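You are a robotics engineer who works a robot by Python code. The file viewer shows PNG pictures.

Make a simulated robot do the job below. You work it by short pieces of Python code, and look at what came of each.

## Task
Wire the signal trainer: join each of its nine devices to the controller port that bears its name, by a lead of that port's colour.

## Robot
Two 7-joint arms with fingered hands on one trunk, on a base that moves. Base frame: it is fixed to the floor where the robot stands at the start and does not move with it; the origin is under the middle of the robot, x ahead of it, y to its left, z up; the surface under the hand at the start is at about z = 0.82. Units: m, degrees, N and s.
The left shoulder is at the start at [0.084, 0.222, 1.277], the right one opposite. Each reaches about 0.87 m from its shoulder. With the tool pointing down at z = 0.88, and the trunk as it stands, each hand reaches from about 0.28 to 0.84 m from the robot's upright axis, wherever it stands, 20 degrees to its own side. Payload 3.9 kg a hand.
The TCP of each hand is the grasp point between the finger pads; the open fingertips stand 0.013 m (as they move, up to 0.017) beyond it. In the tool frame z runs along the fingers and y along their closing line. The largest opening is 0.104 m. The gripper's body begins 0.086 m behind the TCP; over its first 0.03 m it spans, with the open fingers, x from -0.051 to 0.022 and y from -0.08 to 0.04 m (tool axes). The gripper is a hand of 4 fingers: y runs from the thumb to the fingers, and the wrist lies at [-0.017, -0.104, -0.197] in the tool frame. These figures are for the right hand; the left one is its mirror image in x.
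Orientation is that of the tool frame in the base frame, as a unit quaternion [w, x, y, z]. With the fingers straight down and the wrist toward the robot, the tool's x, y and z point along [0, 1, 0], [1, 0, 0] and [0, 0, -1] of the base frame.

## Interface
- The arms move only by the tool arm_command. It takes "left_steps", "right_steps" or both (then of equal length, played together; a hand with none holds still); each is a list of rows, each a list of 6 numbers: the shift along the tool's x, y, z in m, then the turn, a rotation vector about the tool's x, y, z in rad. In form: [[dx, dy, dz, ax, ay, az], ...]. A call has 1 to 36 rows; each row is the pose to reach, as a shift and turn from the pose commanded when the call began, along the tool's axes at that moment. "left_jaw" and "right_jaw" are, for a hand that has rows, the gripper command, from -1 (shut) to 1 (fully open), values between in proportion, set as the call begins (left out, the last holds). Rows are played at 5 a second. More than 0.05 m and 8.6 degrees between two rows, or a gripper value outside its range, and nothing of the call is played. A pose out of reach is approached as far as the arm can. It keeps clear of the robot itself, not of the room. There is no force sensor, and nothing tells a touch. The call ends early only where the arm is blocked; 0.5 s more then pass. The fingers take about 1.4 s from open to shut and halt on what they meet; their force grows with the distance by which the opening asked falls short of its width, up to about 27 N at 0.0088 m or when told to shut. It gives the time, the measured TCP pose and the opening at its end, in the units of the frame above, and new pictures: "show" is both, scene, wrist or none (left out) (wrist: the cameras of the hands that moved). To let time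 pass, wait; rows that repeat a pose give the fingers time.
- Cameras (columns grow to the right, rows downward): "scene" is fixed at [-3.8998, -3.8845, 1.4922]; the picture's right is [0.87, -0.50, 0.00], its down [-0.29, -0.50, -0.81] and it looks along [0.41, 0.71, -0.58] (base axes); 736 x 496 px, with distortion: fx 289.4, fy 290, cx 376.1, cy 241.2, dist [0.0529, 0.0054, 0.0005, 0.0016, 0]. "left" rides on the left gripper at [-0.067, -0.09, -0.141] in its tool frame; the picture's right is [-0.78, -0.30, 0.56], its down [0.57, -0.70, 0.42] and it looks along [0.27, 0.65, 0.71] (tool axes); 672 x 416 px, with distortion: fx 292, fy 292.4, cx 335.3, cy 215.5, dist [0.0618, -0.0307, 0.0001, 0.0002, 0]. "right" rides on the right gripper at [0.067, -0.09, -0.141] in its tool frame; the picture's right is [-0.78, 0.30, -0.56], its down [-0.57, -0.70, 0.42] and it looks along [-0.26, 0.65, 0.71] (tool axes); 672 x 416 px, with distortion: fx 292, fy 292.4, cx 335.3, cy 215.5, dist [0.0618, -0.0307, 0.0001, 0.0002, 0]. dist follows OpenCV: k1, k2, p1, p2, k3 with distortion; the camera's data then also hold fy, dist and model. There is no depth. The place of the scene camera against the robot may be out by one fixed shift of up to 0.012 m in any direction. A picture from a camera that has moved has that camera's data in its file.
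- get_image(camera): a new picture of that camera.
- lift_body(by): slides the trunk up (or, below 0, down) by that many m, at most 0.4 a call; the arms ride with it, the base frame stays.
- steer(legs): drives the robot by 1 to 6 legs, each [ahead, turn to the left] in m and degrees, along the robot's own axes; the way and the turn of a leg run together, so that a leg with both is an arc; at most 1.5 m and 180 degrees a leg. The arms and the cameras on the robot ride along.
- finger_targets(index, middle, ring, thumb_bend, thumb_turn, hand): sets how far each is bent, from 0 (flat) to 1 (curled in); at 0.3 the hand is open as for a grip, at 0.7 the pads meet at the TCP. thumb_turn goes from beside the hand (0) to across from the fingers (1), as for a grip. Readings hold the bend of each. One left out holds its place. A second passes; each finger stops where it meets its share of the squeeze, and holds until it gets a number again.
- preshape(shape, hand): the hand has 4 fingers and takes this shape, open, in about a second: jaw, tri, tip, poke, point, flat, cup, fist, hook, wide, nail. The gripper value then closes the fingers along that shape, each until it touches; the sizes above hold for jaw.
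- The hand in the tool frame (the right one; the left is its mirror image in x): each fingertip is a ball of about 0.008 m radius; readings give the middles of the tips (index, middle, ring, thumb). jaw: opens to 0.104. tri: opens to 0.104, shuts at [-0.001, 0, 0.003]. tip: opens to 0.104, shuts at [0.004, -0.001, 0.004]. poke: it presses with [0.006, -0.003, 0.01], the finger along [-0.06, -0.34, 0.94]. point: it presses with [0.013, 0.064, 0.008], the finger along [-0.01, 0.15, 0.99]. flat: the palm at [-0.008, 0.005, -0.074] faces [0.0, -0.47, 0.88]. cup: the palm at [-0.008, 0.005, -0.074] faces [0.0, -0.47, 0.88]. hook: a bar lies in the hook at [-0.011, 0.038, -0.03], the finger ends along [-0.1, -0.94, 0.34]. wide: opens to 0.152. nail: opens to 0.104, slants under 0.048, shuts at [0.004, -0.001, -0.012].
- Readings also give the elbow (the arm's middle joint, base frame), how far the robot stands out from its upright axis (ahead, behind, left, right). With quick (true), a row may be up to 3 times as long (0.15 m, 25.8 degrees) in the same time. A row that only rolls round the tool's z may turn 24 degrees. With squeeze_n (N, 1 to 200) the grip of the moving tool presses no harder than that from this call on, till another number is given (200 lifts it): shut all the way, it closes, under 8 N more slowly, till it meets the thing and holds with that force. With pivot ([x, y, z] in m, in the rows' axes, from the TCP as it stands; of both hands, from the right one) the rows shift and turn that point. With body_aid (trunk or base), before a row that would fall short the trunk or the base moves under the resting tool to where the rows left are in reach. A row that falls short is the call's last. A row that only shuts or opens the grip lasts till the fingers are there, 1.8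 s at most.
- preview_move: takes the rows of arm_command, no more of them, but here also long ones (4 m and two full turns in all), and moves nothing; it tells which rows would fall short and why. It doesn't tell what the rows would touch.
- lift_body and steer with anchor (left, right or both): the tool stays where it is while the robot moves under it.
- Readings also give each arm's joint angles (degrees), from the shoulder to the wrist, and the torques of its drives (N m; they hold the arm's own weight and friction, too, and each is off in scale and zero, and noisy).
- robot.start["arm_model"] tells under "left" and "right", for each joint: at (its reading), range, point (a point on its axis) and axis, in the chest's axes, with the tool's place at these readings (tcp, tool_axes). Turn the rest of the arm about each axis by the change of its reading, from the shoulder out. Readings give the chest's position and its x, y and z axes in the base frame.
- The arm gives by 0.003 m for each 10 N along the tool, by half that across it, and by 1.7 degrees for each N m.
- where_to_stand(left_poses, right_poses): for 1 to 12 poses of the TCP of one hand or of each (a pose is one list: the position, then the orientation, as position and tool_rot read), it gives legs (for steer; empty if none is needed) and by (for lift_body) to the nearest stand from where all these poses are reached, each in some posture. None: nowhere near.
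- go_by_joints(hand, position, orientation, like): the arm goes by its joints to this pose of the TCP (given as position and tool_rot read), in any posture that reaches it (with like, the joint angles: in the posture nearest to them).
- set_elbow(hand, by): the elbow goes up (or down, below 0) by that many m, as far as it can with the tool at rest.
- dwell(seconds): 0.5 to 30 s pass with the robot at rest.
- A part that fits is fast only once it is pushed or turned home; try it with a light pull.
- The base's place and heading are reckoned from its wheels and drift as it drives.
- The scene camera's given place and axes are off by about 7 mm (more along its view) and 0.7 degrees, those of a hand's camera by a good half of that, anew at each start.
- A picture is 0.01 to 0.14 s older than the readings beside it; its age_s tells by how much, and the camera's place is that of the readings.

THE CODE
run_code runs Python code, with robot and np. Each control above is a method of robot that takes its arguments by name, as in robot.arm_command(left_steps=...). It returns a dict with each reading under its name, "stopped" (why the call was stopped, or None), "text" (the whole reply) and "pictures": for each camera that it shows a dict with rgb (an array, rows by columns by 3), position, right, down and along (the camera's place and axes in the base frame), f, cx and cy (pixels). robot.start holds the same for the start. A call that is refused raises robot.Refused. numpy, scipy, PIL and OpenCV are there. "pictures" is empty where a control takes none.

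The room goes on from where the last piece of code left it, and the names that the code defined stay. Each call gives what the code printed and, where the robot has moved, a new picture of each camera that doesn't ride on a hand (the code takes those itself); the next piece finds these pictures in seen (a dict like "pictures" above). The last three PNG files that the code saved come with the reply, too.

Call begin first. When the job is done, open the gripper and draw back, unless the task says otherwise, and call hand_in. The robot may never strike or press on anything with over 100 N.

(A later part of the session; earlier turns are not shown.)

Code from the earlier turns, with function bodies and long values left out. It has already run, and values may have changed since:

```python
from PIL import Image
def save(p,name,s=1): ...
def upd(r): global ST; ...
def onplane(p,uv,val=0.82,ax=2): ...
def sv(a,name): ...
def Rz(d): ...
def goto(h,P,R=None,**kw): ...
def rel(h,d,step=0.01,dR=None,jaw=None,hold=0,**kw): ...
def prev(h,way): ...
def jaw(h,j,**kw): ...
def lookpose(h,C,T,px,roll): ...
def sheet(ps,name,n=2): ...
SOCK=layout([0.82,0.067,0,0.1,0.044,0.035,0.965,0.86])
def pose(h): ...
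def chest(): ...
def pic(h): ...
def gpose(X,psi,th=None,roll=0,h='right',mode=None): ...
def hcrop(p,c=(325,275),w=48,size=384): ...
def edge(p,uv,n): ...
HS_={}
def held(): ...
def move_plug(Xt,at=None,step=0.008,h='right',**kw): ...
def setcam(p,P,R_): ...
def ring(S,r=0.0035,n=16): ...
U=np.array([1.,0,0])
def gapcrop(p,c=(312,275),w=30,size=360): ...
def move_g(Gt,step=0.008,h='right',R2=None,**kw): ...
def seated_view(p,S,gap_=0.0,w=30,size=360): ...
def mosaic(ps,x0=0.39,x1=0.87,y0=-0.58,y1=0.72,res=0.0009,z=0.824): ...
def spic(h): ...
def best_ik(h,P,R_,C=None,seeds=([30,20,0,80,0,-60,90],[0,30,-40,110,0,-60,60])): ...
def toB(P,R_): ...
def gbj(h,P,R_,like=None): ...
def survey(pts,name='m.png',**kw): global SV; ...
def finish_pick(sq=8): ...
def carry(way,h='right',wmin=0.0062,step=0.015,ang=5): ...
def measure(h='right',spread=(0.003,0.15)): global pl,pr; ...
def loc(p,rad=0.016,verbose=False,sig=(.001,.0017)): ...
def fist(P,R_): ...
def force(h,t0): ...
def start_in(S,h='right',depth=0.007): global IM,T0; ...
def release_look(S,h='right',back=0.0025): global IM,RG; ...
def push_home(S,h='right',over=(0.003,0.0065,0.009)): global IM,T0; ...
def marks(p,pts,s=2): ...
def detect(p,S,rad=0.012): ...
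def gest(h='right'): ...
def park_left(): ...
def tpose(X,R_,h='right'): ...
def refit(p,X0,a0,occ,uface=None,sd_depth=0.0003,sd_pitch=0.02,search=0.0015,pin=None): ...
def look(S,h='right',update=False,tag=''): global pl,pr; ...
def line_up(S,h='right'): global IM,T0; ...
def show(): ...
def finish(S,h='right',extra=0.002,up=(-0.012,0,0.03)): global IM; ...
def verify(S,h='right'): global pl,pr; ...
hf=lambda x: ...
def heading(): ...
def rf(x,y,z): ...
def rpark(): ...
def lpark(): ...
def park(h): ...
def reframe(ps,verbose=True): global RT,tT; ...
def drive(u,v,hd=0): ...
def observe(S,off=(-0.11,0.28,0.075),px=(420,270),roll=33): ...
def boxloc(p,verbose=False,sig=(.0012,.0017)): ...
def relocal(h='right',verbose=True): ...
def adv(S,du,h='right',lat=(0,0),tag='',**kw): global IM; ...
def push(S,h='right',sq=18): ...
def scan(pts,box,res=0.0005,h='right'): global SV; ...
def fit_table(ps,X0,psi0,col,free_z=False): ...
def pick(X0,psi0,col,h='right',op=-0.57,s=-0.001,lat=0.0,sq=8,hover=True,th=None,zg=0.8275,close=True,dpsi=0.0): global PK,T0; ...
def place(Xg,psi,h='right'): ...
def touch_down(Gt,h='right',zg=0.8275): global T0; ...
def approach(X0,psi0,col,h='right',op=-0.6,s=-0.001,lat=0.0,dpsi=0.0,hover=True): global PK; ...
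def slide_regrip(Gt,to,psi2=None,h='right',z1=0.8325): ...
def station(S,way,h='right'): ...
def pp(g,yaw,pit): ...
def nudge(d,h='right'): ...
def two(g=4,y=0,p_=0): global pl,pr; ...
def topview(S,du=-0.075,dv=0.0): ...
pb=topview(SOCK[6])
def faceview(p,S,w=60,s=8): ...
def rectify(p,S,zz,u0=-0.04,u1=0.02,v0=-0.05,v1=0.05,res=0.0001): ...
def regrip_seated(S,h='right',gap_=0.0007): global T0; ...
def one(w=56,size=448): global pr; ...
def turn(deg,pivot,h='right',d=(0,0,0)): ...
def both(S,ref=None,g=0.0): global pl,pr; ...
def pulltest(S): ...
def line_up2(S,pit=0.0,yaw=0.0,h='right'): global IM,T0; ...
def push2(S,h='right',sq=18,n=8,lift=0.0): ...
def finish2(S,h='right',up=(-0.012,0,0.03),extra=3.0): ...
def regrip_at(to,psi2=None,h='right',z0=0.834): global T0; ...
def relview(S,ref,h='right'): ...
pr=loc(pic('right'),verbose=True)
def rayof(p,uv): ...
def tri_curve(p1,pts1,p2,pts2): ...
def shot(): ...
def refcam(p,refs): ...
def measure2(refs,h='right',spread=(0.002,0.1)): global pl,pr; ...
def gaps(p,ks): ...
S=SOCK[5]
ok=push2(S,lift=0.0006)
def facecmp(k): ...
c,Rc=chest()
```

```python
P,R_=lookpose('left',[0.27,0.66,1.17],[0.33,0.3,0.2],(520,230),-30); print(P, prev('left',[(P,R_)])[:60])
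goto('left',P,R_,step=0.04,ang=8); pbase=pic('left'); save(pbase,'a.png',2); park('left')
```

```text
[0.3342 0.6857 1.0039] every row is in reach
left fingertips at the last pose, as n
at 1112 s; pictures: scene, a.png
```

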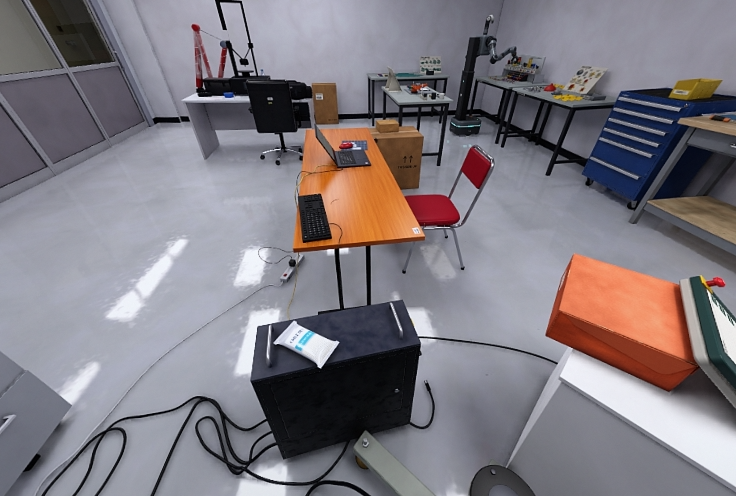

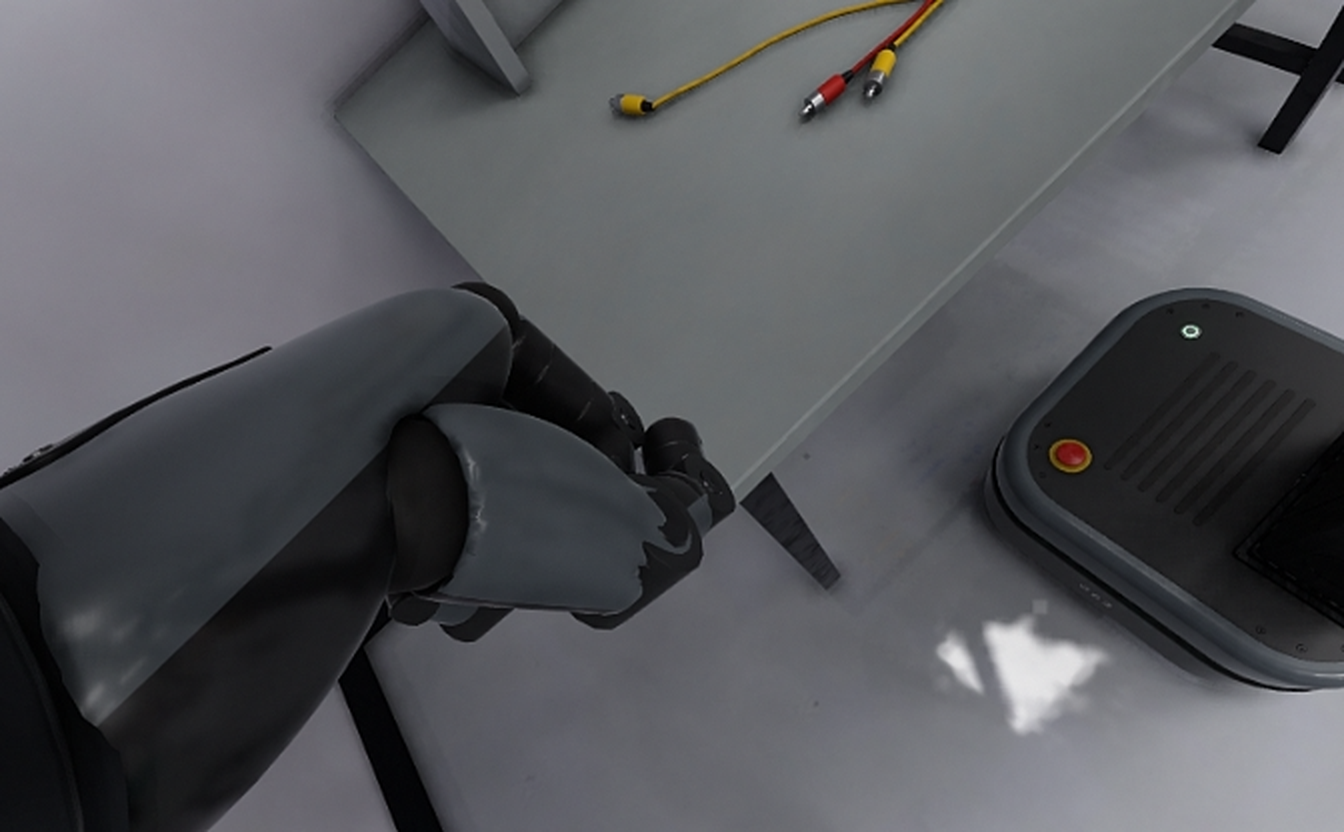

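```python
c,Rc=chest()
for z in (0.1,0.2,0.26,0.3):
    print(z,[tuple(((onplane(pbase,np.array(q)/2,z)-c)@Rc)[:2].round(3)) for q in [(1003,438),(1060,375),(1125,312),(1030,525),(1120,590),(1230,668),(1260,305),(1340,341)]])
print('leg',onplane(pbase,np.array([828,592])/2,0),onplane(pbase,np.array([842,577])/2,0))
def stand_test(st,targets):
    C=(np.array([st[0],st[1],1.332]),Rz(st[2]))
    for name,h,P,R_,seed in targets:
        q,e=best_ik(h,P,R_,C,seeds=seed); print('   ',name,np.round(q).astype(int),'err %.3f'%e)
def tg(k):
    S=SOCK[k]; T=S-[0.07,0,0]; PL,RL=lookpose('left',T+(-0.11,0.28,0.075),T,(420,270),33)
    sr=([18,11,-19,94,-4,-103,142],)
    return [('st%d'%k,'right',*gpose([0.775,S[1],0.969],-4,None,20),sr),('in%d'%k,'right',*gpose([0.85,S[1],0.969],-9,None,20),sr),('obs','left',PL,RL,([34,19,-29,74,117,-48,-80],[64,30,-96,76,54,34,21]))]
for st in [(0.163,0.335,25),(0.19,0.38,10),(0.17,0.40,5),(0.15,0.60,0),(0.15,0.55,0)]:
    print(st); stand_test(st,tg(0))
```

```text
0.1 [(np.float64(0.238), np.float64(0.091)), (np.float64(0.243), np.float64(-0.052)), (np.float64(0.239), np.float64(-0.201)), (np.float64(0.122), np.float64(0.184)), (np.float64(-0.015), np.float64(0.185)), (np.float64(-0.158), np.float64(0.183)), (np.float64(0.105), np.float64(-0.309)), (np.float64(-0.002), np.float64(-0.31))]
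0.2 [(np.float64(0.227), np.float64(0.128)), (np.float64(0.231), np.float64(-0.002)), (np.float64(0.227), np.float64(-0.137)), (np.float64(0.122), np.float64(0.212)), (np.float64(-0.003), np.float64(0.213)), (np.float64(-0.133), np.float64(0.211)), (np.float64(0.106), np.float64(-0.234)), (np.float64(0.009), np.float64(-0.235))]
0.26 [(np.float64(0.22), np.float64(0.15)), (np.float64(0.224), np.float64(0.029)), (np.float64(0.22), np.float64(-0.098)), (np.float64(0.121), np.float64(0.229)), (np.float64(0.004), np.float64(0.23)), (np.float64(-0.117), np.float64(0.228)), (np.float64(0.107), np.float64(-0.19)), (np.float64(0.016), np.float64(-0.191))]
0.3 [(np.float64(0.215), np.float64(0.165)), (np.float64(0.219), np.float64(0.049)), (np.float64(0.216), np.float64(-0.072)), (np.float64(0.121), np.float64(0.241)), (np.float64(0.009), np.float64(0.241)), (np.float64(-0.107), np.float64(0.24)), (np.float64(0.107), np.float64(-0.16)), (np.float64(0.02), np.float64(-0.161))]
leg [0.4403 0.6608 0.    ] [0.442  0.6225 0.    ]
(0.163, 0.335, 25)
    st0 [  31  -17   -4   70  -32 -103  159] err 0.000
    in0 [ 50 -16  18  45 -39 -93 161] err 0.000
    obs [  69    9   12    7   89  -94 -103] err 0.050
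(0.19, 0.38, 10)
    st0 [  30  -18  -22   68  -24 -103  161] err 0.000
    in0 [ 51 -18  -7  41 -21 -94 166] err 0.000
    obs [ 49  38 -73  39   0  79  60] err 0.000
(0.17, 0.4, 5)
    st0 [  36  -18  -24   61  -18 -101  161] err 0.000
    in0 [ 63 -18 -12  24 -11 -86 168] err 0.000
    obs [ 46  42 -69  42   0  76  60] err 0.000
(0.15, 0.6, 0)
    st0 [ 27  -9 -12  77 -22 -98 138] err 0.000
    in0 [ 46  -9  -3  50 -21 -90 145] err 0.000
    obs [ 45  36 -68  59   1  50  57] err 0.000
(0.15, 0.55, 0)
    st0 [ 29 -11 -17  73 -21 -99 144] err 0.000
    in0 [ 50 -12  -7  44 -18 -89 151] err 0.000
    obs [ 43  40 -66  58   0  56  58] err 0.000
at 1112 s; pictures: none, as the robot has not moved
```

```python
c=chest()[0]; h0=heading(); d=np.array([0.125-c[0],0.58-c[1]]); b=np.degrees(np.arctan2(d[1],d[0]))-180
r=upd(robot.steer(legs=[[0,float(b-h0)]])); print(r['stopped'],chest()[0],heading())
c=chest()[0]; d=np.array([0.125-c[0],0.58-c[1]]); b=np.degrees(np.arctan2(d[1],d[0]))-180; hh=np.radians(heading()); n=float(d@[np.cos(hh),np.sin(hh)]); print('want',b,'end',c[:2]+n*np.array([np.cos(hh),np.sin(hh)]))
if not r['stopped']:
    if abs(b-heading())>1.5: r=upd(robot.steer(legs=[[0,float(b-heading())]])); print(r['stopped'],heading())
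    r=upd(robot.steer(legs=[[n,0]])); print(r['stopped'],chest()[0],heading())
```

```text
None [0.175  0.1699 1.3318] -82.99671200842504
want -83.04921021417869 end [0.1246 0.58  ]
None [0.1203 0.5924 1.3332] -82.56450650960448
at 1119 s; pictures: scene
```

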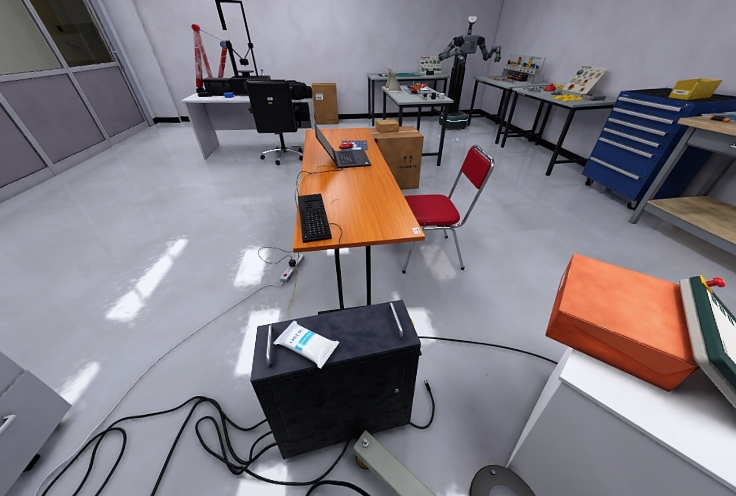

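```python
r=upd(robot.steer(legs=[[0,float(-heading())]])); print(r['stopped'],chest()[0],heading())
if not r['stopped']:
    r=upd(robot.steer(legs=[[0.045,0]])); print(r['stopped'],chest()[0],heading())
    p0=pic('right'); pL=pic('left')
    goto('right',*gpose([0.68,0.22,1.03],60,10,0),step=0.04,ang=8); p1=pic('right')
    reframe([p0,p1,pL]); save(p1,'a.png',2)
    scan([([0.66,0.10,0.99],110),([0.64,0.28,0.98],110),([0.58,0.26,0.95],145),([0.58,0.08,0.95],145)],(0.40,0.85,-0.15,0.65))
```

```text
None [0.1222 0.5958 1.3322] 0.5765578263748832
None [0.1664 0.5974 1.3321] 0.5382950485579371
reframe [ 5.2677 -0.8696 -0.206 ] [2, 3, 0] cost 1.1
stand [0.1718 0.5964 1.3321] heading 0.3
at 1133 s; pictures: scene, a.png, m.png
```

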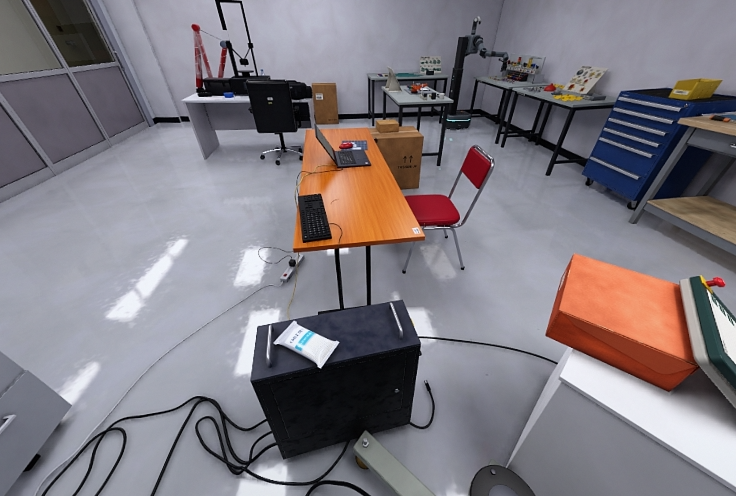

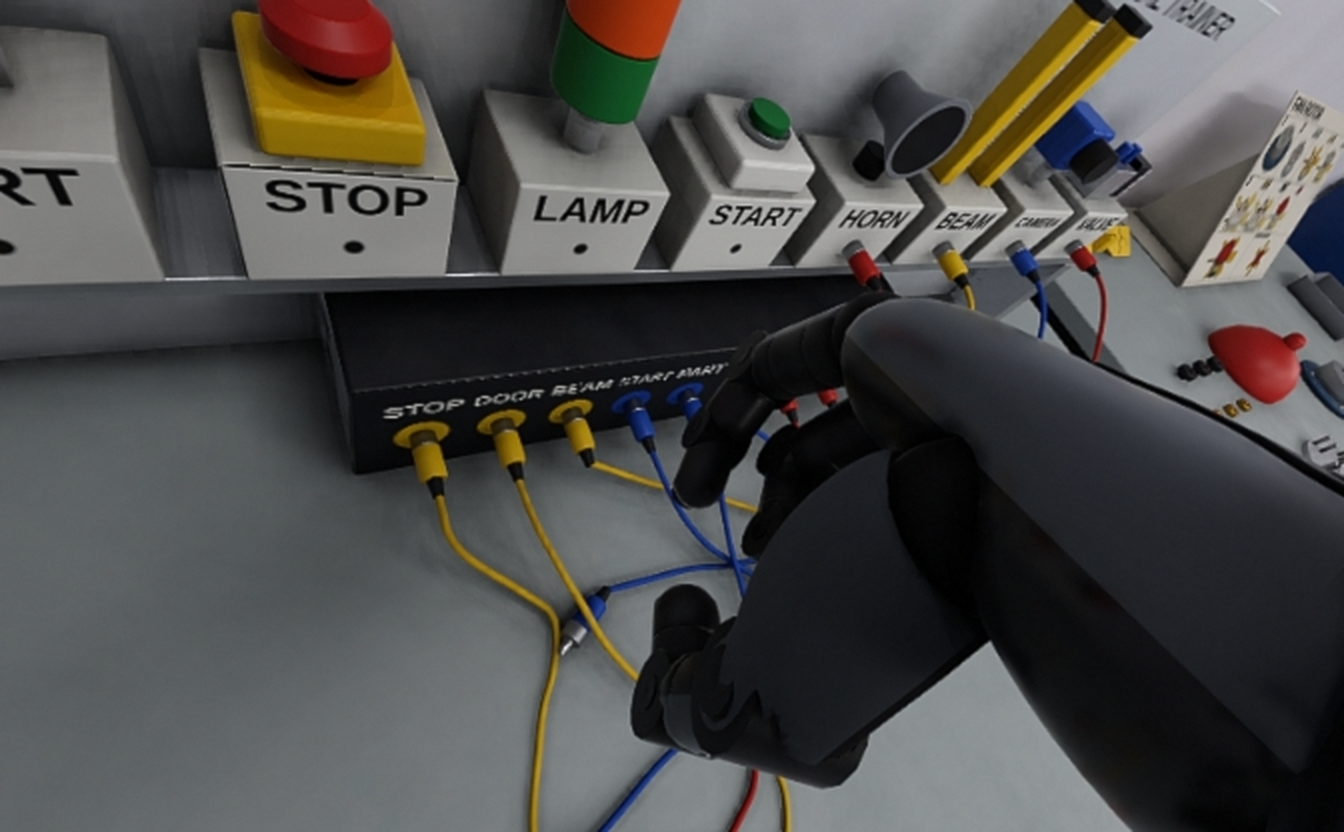

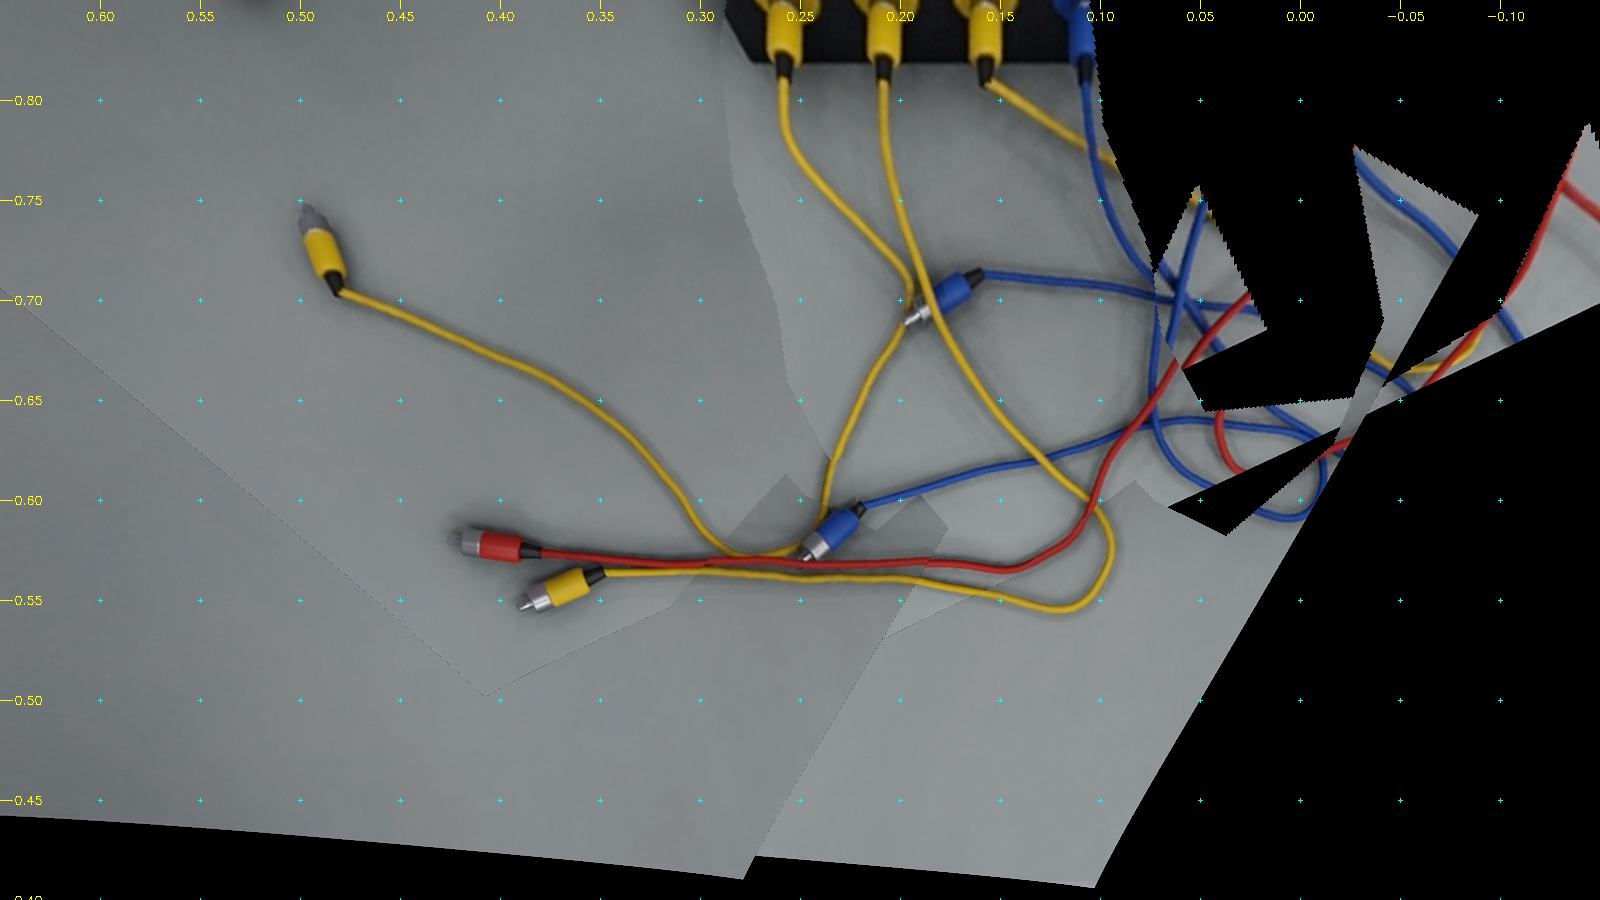

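```python
pick((0.577,0.403),85,'r',op=-0.6,s=0.001,dpsi=-8)
```

```text
2nd fit [-0.3  2.4  0. ]
plug at [0.5765 0.4003 0.8268] psi 81.8
  z 0.8275 read 0.8355 F [ -0.3   2.  -13.9]
down [-29.  11. -20. 112.  -7. -43.  58.]
width 0.008 0.007 [0.0076, 0.0092, -0.0116] [0.0004, -0.015, -0.0127]
at 1142 s; pictures: scene, a.png
```

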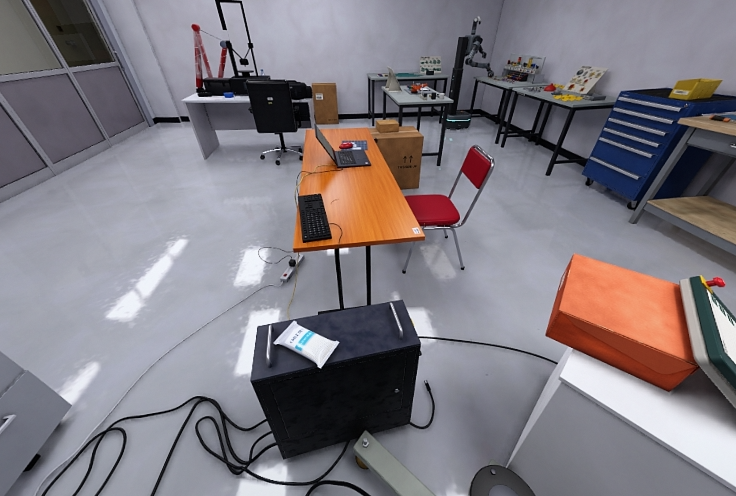

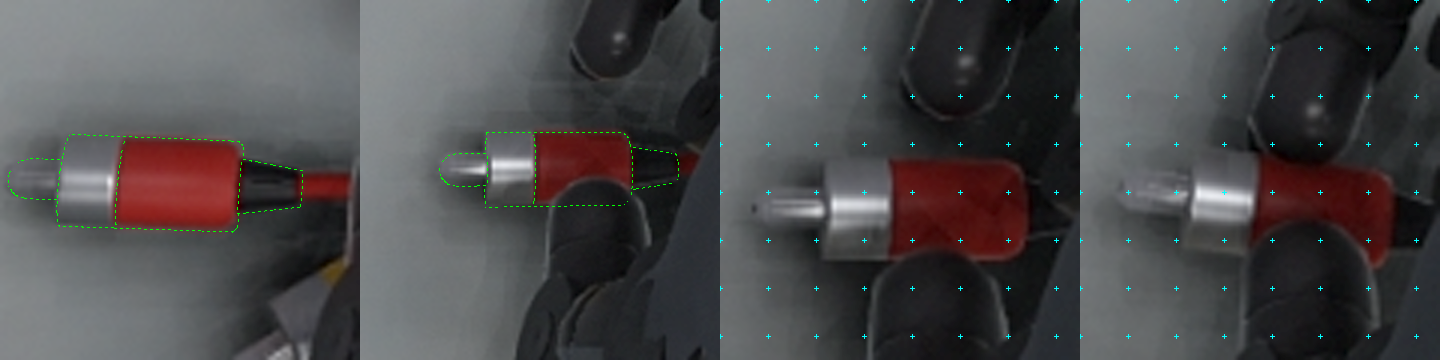

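```python
regrip_at((0.60,0.415),78,z0=0.8355)
im0=np.array(Image.open('a.png'))
ok=carry([([0.58,0.38,0.89],90,0),([0.53,0.25,0.92],105,0),([0.47,0.17,0.89],110,0),([0.455,0.19,0.85],105,0)],wmin=0.0052)
save(pic('right'),'b.png',2)
```

```text
read 0.8294 [-0.6  0.4 -2.1]
width 0.0131 0.0087 [0.0076, 0.0101, -0.012] [-0.0001, -0.0156, -0.013]
[0.58, 0.38, 0.89] 0.0088 [-26  31 -18 123  19 -49  46]
[0.53, 0.25, 0.92] 0.0088 [-39  60   1 123  70 -37  15]
[0.47, 0.17, 0.89] 0.0087 [-45  60  11 112  96 -43 -18]
[0.455, 0.19, 0.85] 0.0088 [-45  55   4 112  88 -35 -14]
at 1155 s; pictures: scene, a.png, c.png, b.png
```

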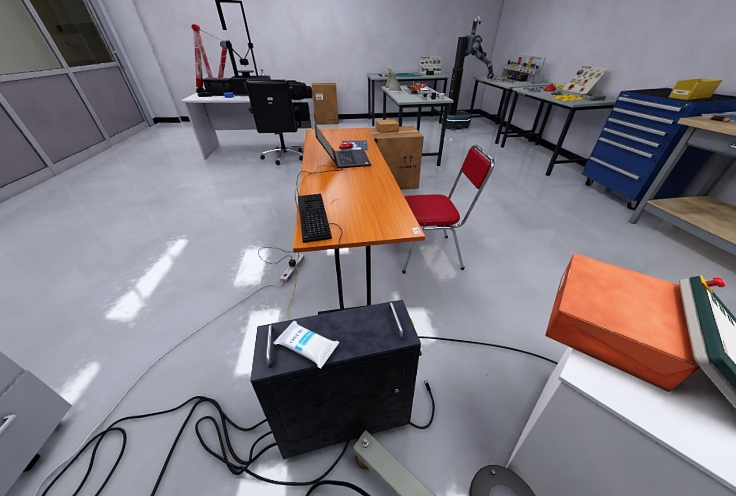

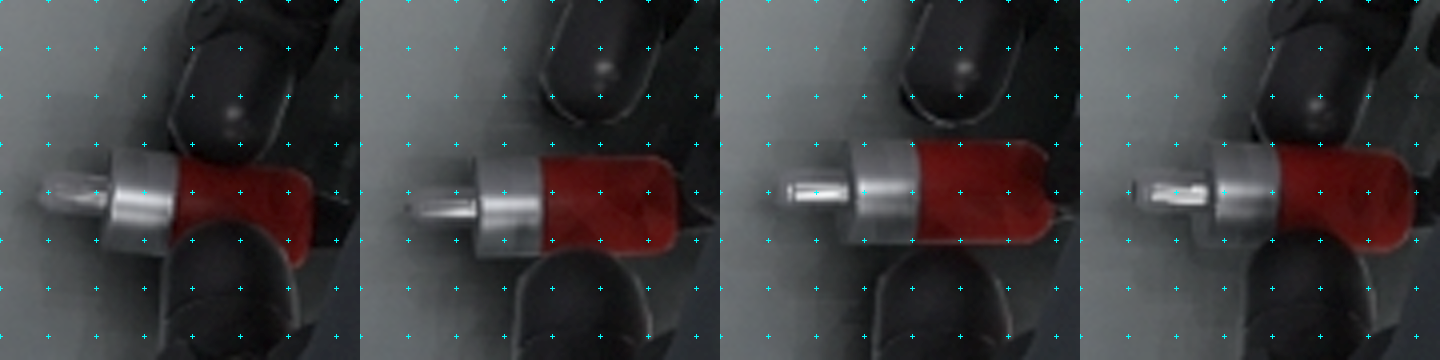

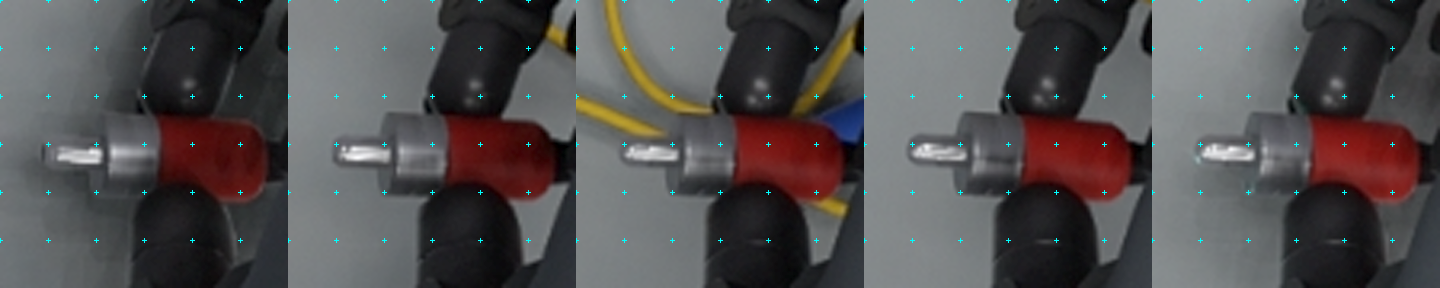

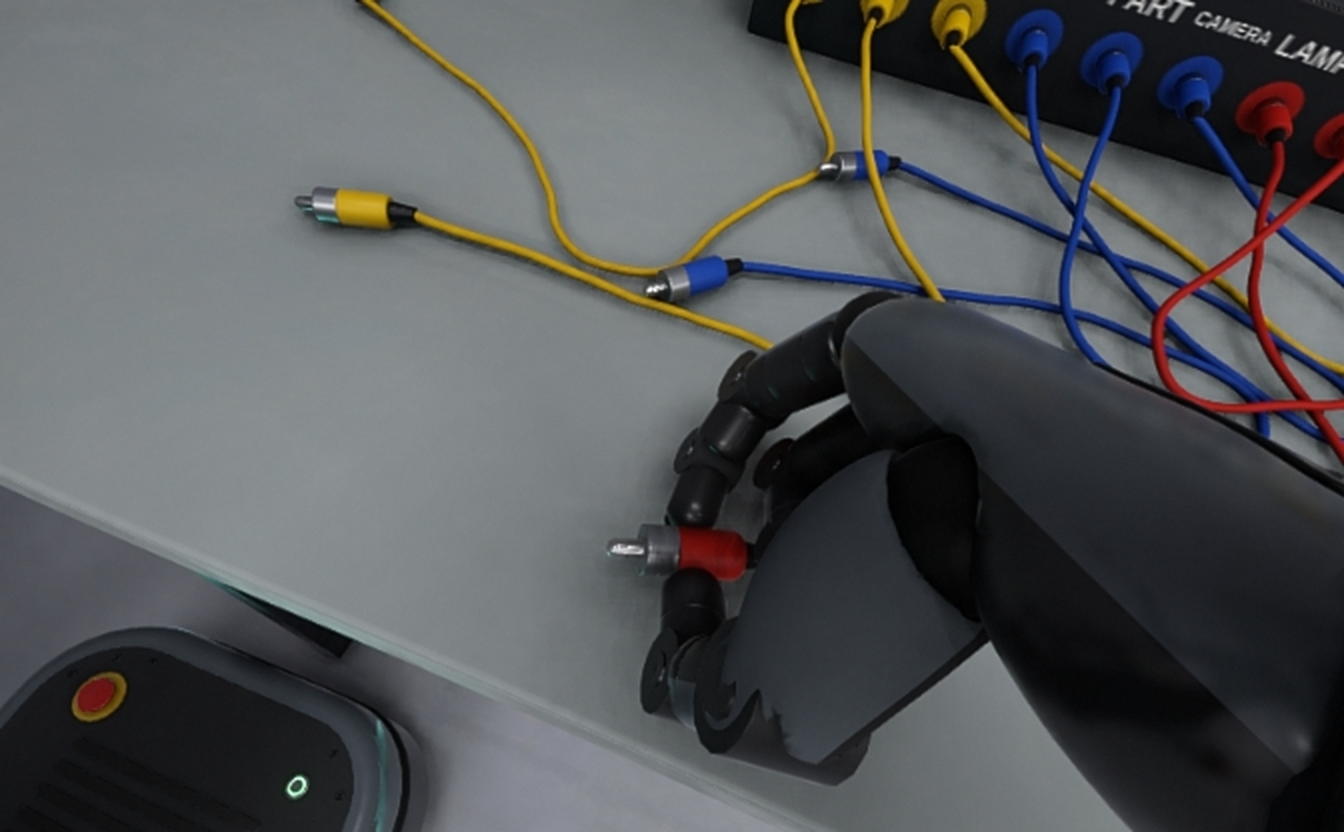

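```python
HS_['P'],HS_['R']=pose('right')
move_g([0.475,0.18,0.842],0.008); move_g([0.475,0.18,0.8315],0.004); jaw('right',-0.72); a1=hcrop(pic('right'),(335,272),45,360)
jaw('right',-0.55); a2=hcrop(pic('right'),(335,272),45,360); rel('right',[0,0,0.03],step=0.01); a3=hcrop(pic('right'),(335,272),45,360)
sheet([a1,a2,a3],'a.png',3)
rel('right',[0.03,0,0.04],step=0.03)
scan([([0.58,0.06,0.95],140),([0.58,0.24,0.95],140),([0.64,0.30,0.98],100)],(0.40,0.85,-0.15,0.65))
```

```text
at 1165 s; pictures: scene, a.png, m.png
```

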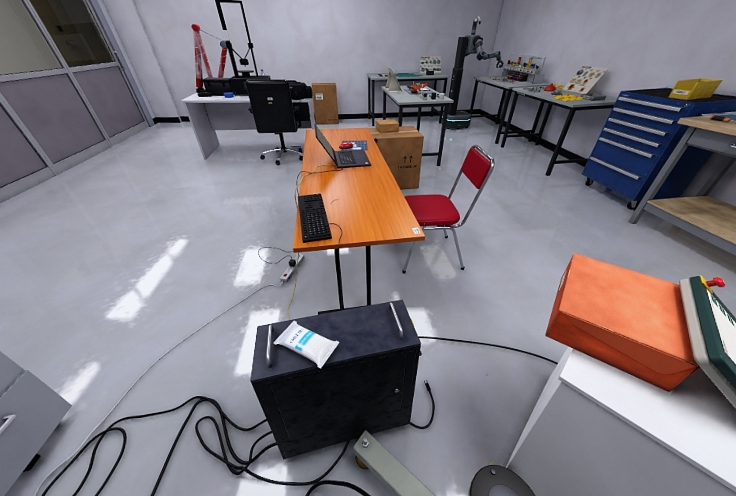

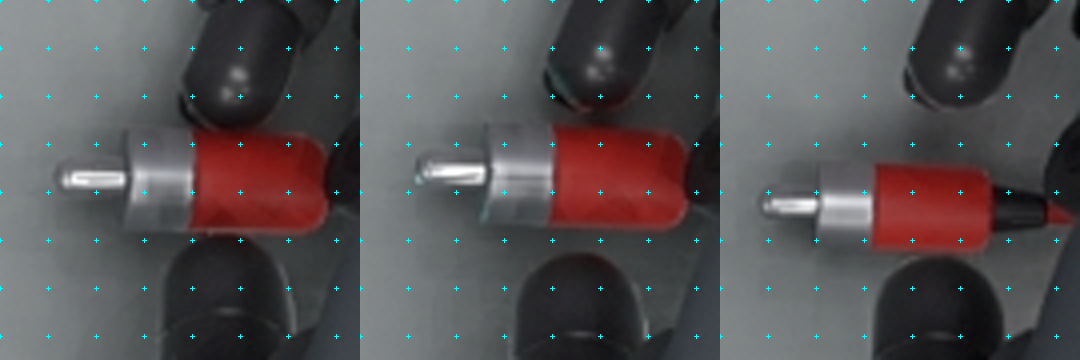

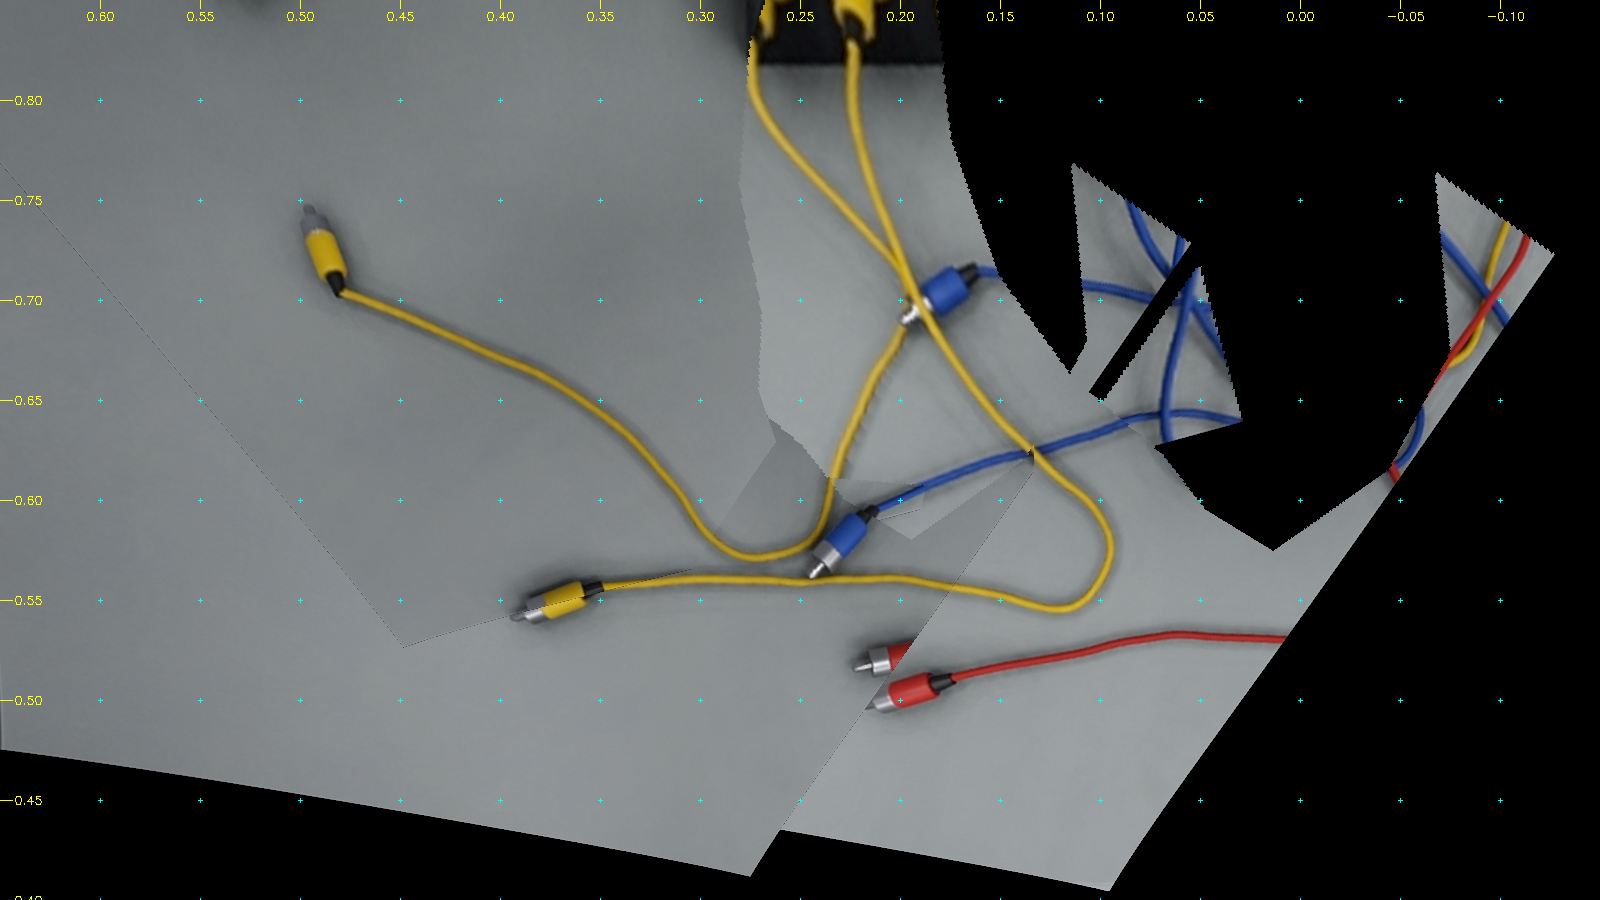

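```python
goto('right',*gpose([0.67,0.44,0.94],50,20,0),step=0.04,ang=8)
pick((0.724,0.488),22,'y',op=-0.57)
```

```text
2nd fit [ 0.5 -0.3  0. ]
plug at [0.7216 0.4863 0.8268] psi 20.5
  z 0.8275 read 0.8296 F [ 1.  -0.6 -4.4]
down [ 14.  10. -47.  75. -22. -83. 146.]
width 0.0149 0.0085 [0.0079, 0.0098, -0.0124] [0.0, -0.015, -0.0128]
at 1173 s; pictures: scene, a.png
```

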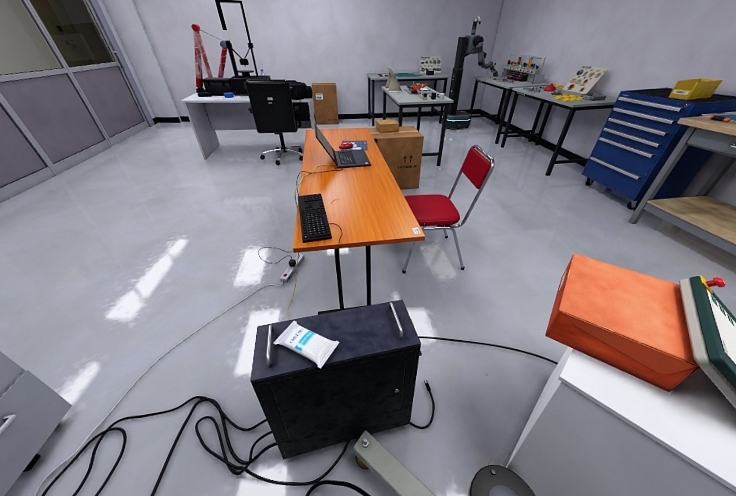

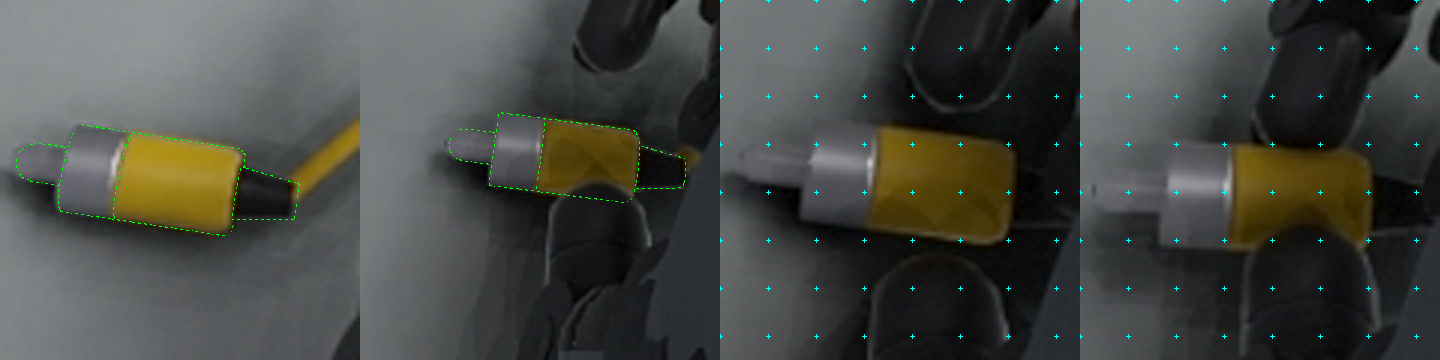

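```python
S=SOCK[2]; v=S[1]
station(S,[([0.725,0.46,0.88],20,5),([0.74,0.36,0.95],10,15),([0.75,v,0.969],-4,20),([0.775,v,0.969],-4,20)])
```

```text
[0.725, 0.46, 0.88] 0.0081 [ 12  14 -41  88 -16 -88 138]
[0.74, 0.36, 0.95] 0.0081 [ 12  18 -23 100  -3 -96 131]
[0.75, np.float64(0.267), 0.969] 0.0081 [ 12  20 -10  99   2 -99 132]
[0.775, np.float64(0.267), 0.969] 0.0081 [ 18  19 -10  92   3 -97 133]
obs [0.7794 0.4018 1.0205] zmin 1.002 umax 0.825 gap 0.071
left [ 39.   3. -28.  63. 106. -42. -80.]
right loc [2, 3] [ 2.2 -0.4  1.   1.   0.2 -2.4] res 0.08
left loc [1, 2, 3] [-0.9 -1.1  0.8  0.  -0.1  0.7] res 0.06
 plug [0.7749 0.268  0.9626] yaw 0.9 pitch -0.2 tip [0.7994 0.2684 0.9625] [(179, 198), (85, 95)] rms 0.54 sd [0.0488 0.0446 0.104  0.1697 0.3585]
  in grip (along,side,down) mm [ 1.1177 -1.0836  3.3268] angles [-4.9269  1.5132]
at 1184 s; pictures: scene, a.png
```

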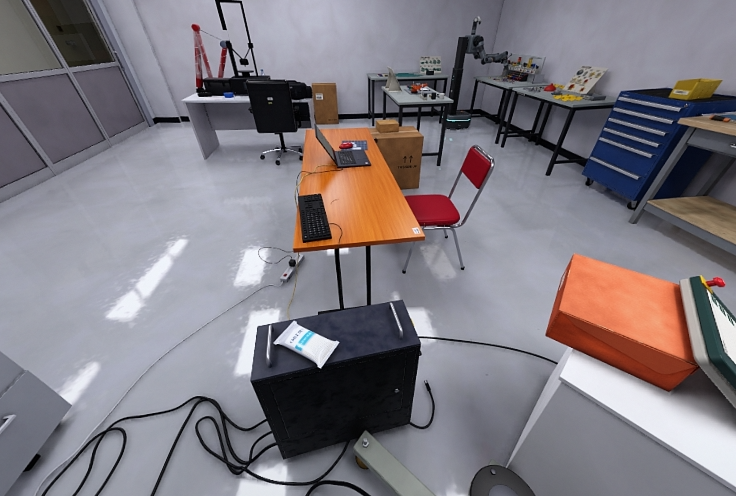

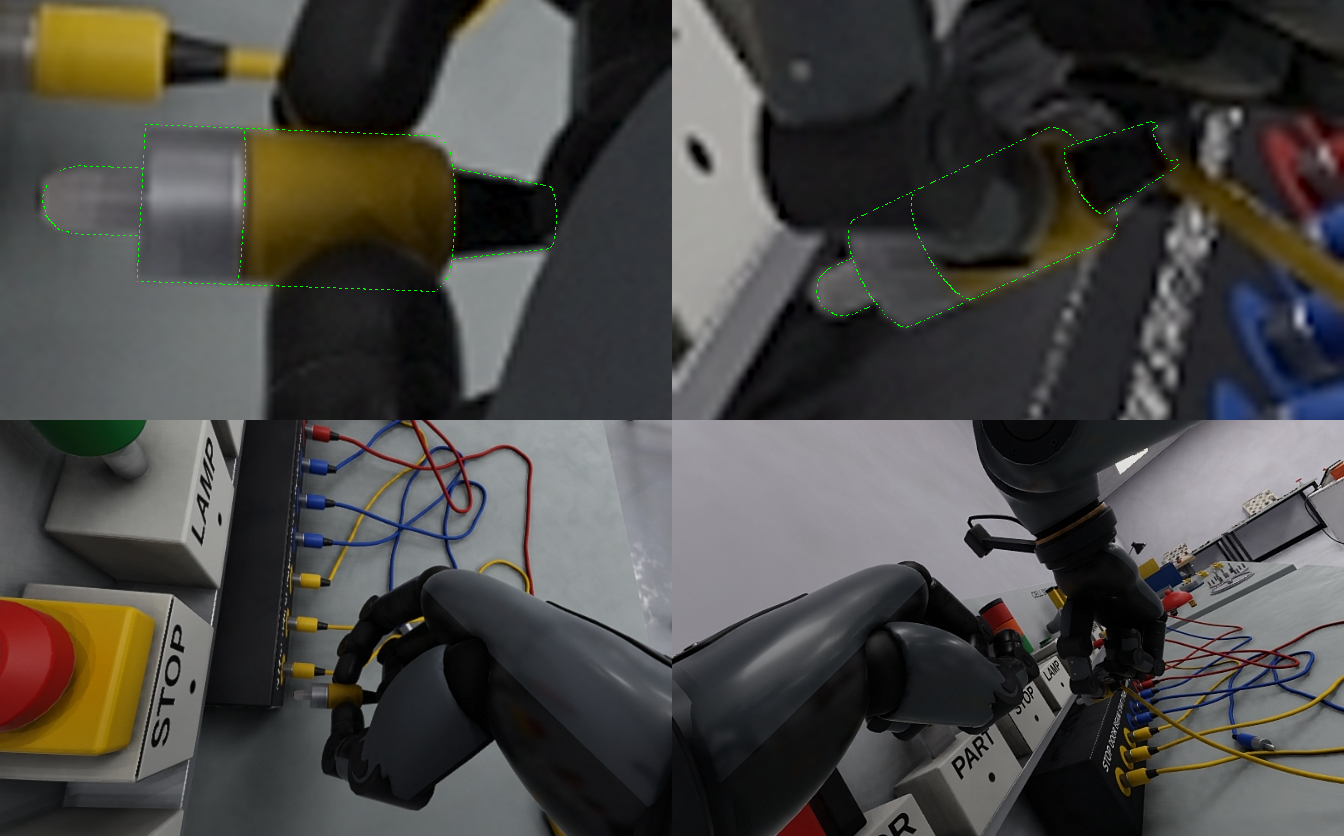

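```python
line_up2(S,0.0,-1.5)
ok=push2(S); print(ok); save(pr,'b.png',2)
```

```text
pre lm [] slip [ 0.   0.1 -0. ] yaw -0.4 pitch -0.3 tipc-sock [-8.2  0.3  2. ] gap 14.2 w 0.0081 q 0.95
pre lm [] slip [ 0. -0. -0.] yaw -1.3 pitch 0.0 tipc-sock [-8.   0.1  0.3] gap 14.0 w 0.0081 q 0.93
 cmd 3.0 F [ 2.6 -0.2  0.2] lm [] slip [-0.9  0.   0.1] yaw -0.7 pitch 0.1 tipc-sock [ 0.3 -0.1 -0.5] gap 5.7 w 0.0081 q 0.94
 cmd 6.0 F [ 5.3 -1.  -0.6] lm [] slip [-0.6 -0.2  0.1] yaw -0.4 pitch 0.1 tipc-sock [ 1.3 -0.1 -0.1] gap 4.7 w 0.0082 q 0.95
 cmd 8.4 F [6.6 0.  1.2] lm [] slip [-0.4 -0.   0. ] yaw 0.1 pitch 0.2 tipc-sock [ 2.1 -0.2 -1.2] gap 3.9 w 0.0066 q 0.92
      gap by reading 4.2
 cmd 10.8 F [8.6 0.1 1.4] lm [] slip [-0.3 -0.1  0. ] yaw 0.5 pitch 0.1 tipc-sock [ 2.6 -0.2 -0.8] gap 3.4 w 0.0066 q 0.93
      gap by reading 2.2
 cmd 13.2 F [11.2  1.2  1.7] lm [] slip [-0.7 -0.1  0.1] yaw 0.4 pitch 0.1 tipc-sock [ 2.9 -0.2 -0.7] gap 3.1 w 0.0066 q 0.91
      gap by reading 2.8
 cmd 15.6 F [10.   0.1  1.2] lm [] slip [ 0.1 -0.1 -0. ] yaw 0.0 pitch 0.0 tipc-sock [ 5.3 -0.2 -0.5] gap 0.7 w 0.0064 q 0.91
      gap by reading -1.7
True
at 1193 s; pictures: scene, a.png, b.png
```

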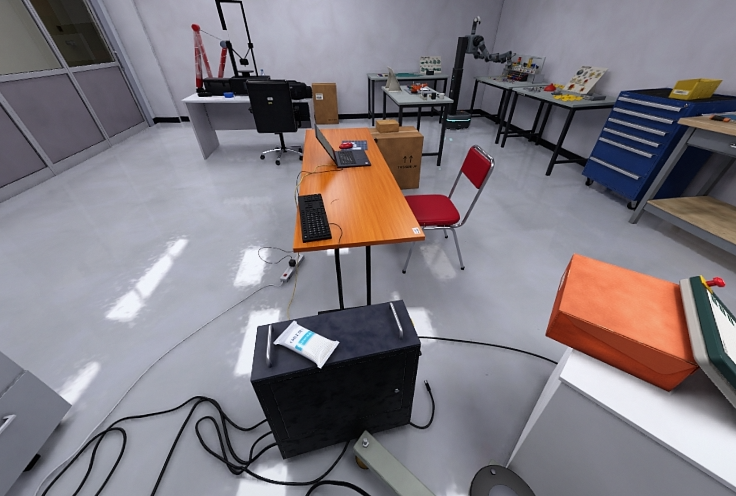

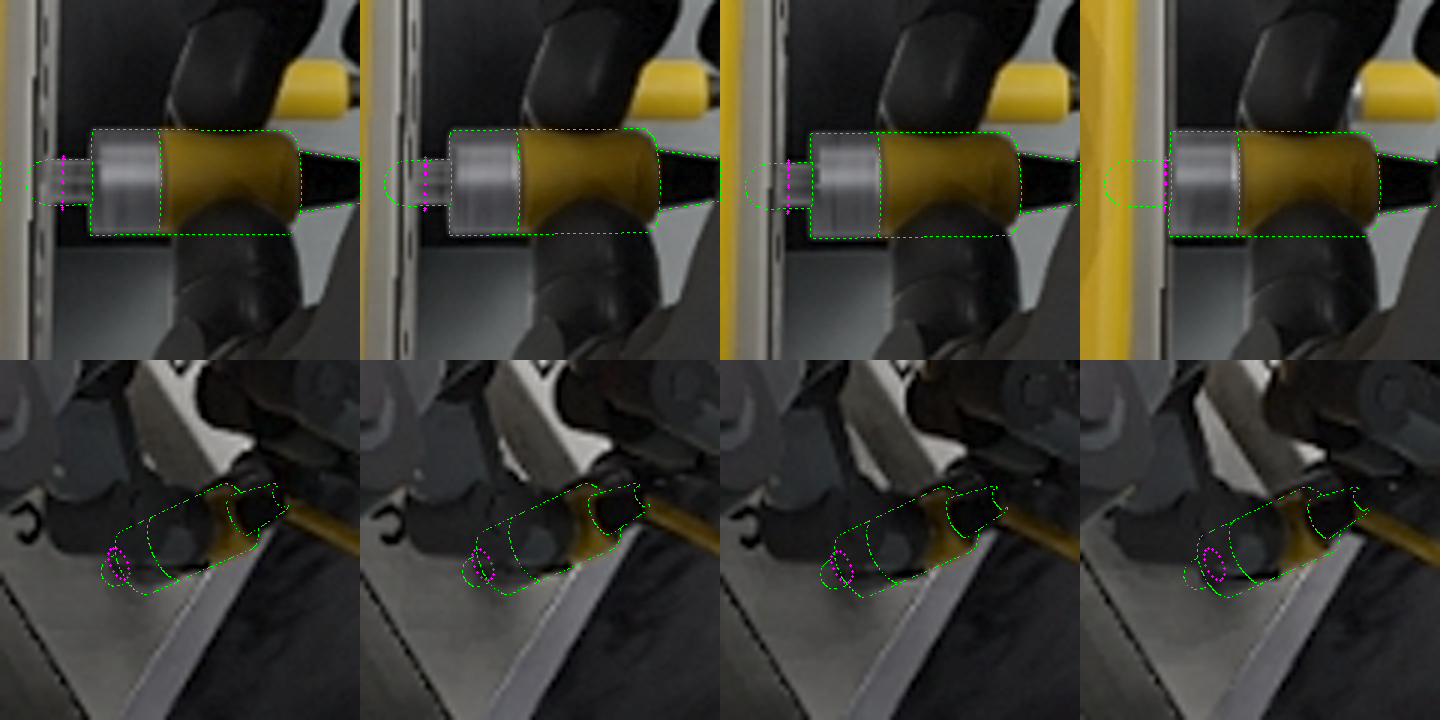

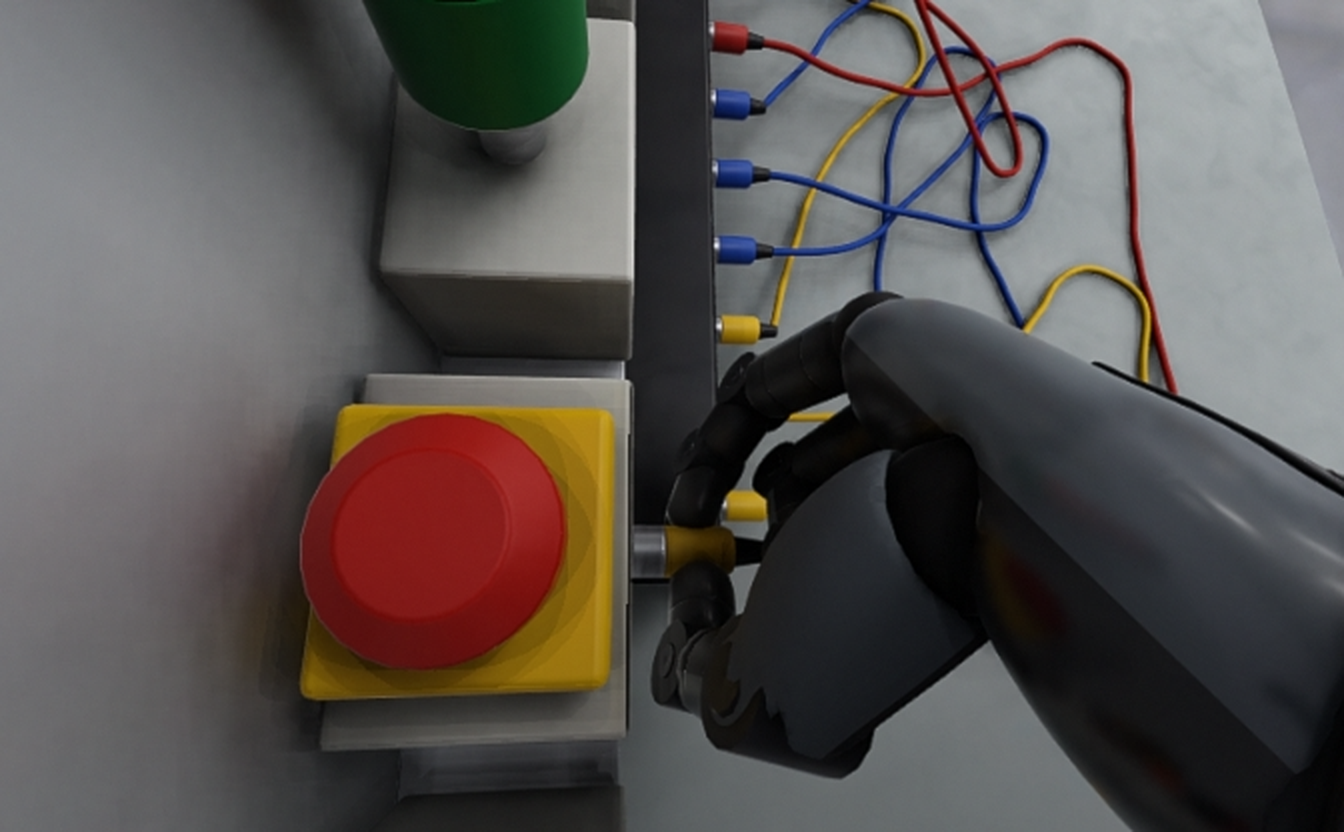

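```python
nudge([1.5,0,0]); finish(S,extra=0.0015,up=(-0.02,0,0.02))
facecmp(2)
rel('right',[-0.06,0,0.03],step=0.03); park('left')
goto('right',*gpose([0.66,0.22,1.0],70,10,5),step=0.04,ang=8)
scan([([0.64,0.08,0.99],115),([0.58,0.10,0.96],145),([0.58,0.26,0.96],135)],(0.40,0.85,-0.15,0.65))
```

```text
F [11.4  0.8  2.1] w 0.0064
final F [14.6 -0.1  1.8]
unloaded F [3.4 2.  1.6]
right loc [3, 4] [ 2.  -1.3 -0.4  1.4  0.3 -0.4] res 0.05
left loc [1, 3, 4] [-0.4 -0.9  0.5  0.1 -0.4  0.4] res 0.15
VERIFY gap -0.0 mm, lateral [0.2 0. ] q 0.97
lm 2 [0.2 0.2 0. ] yaw 0.2 0.9368421052631579
at 1211 s; pictures: scene, b.png, a.png, m.png
```

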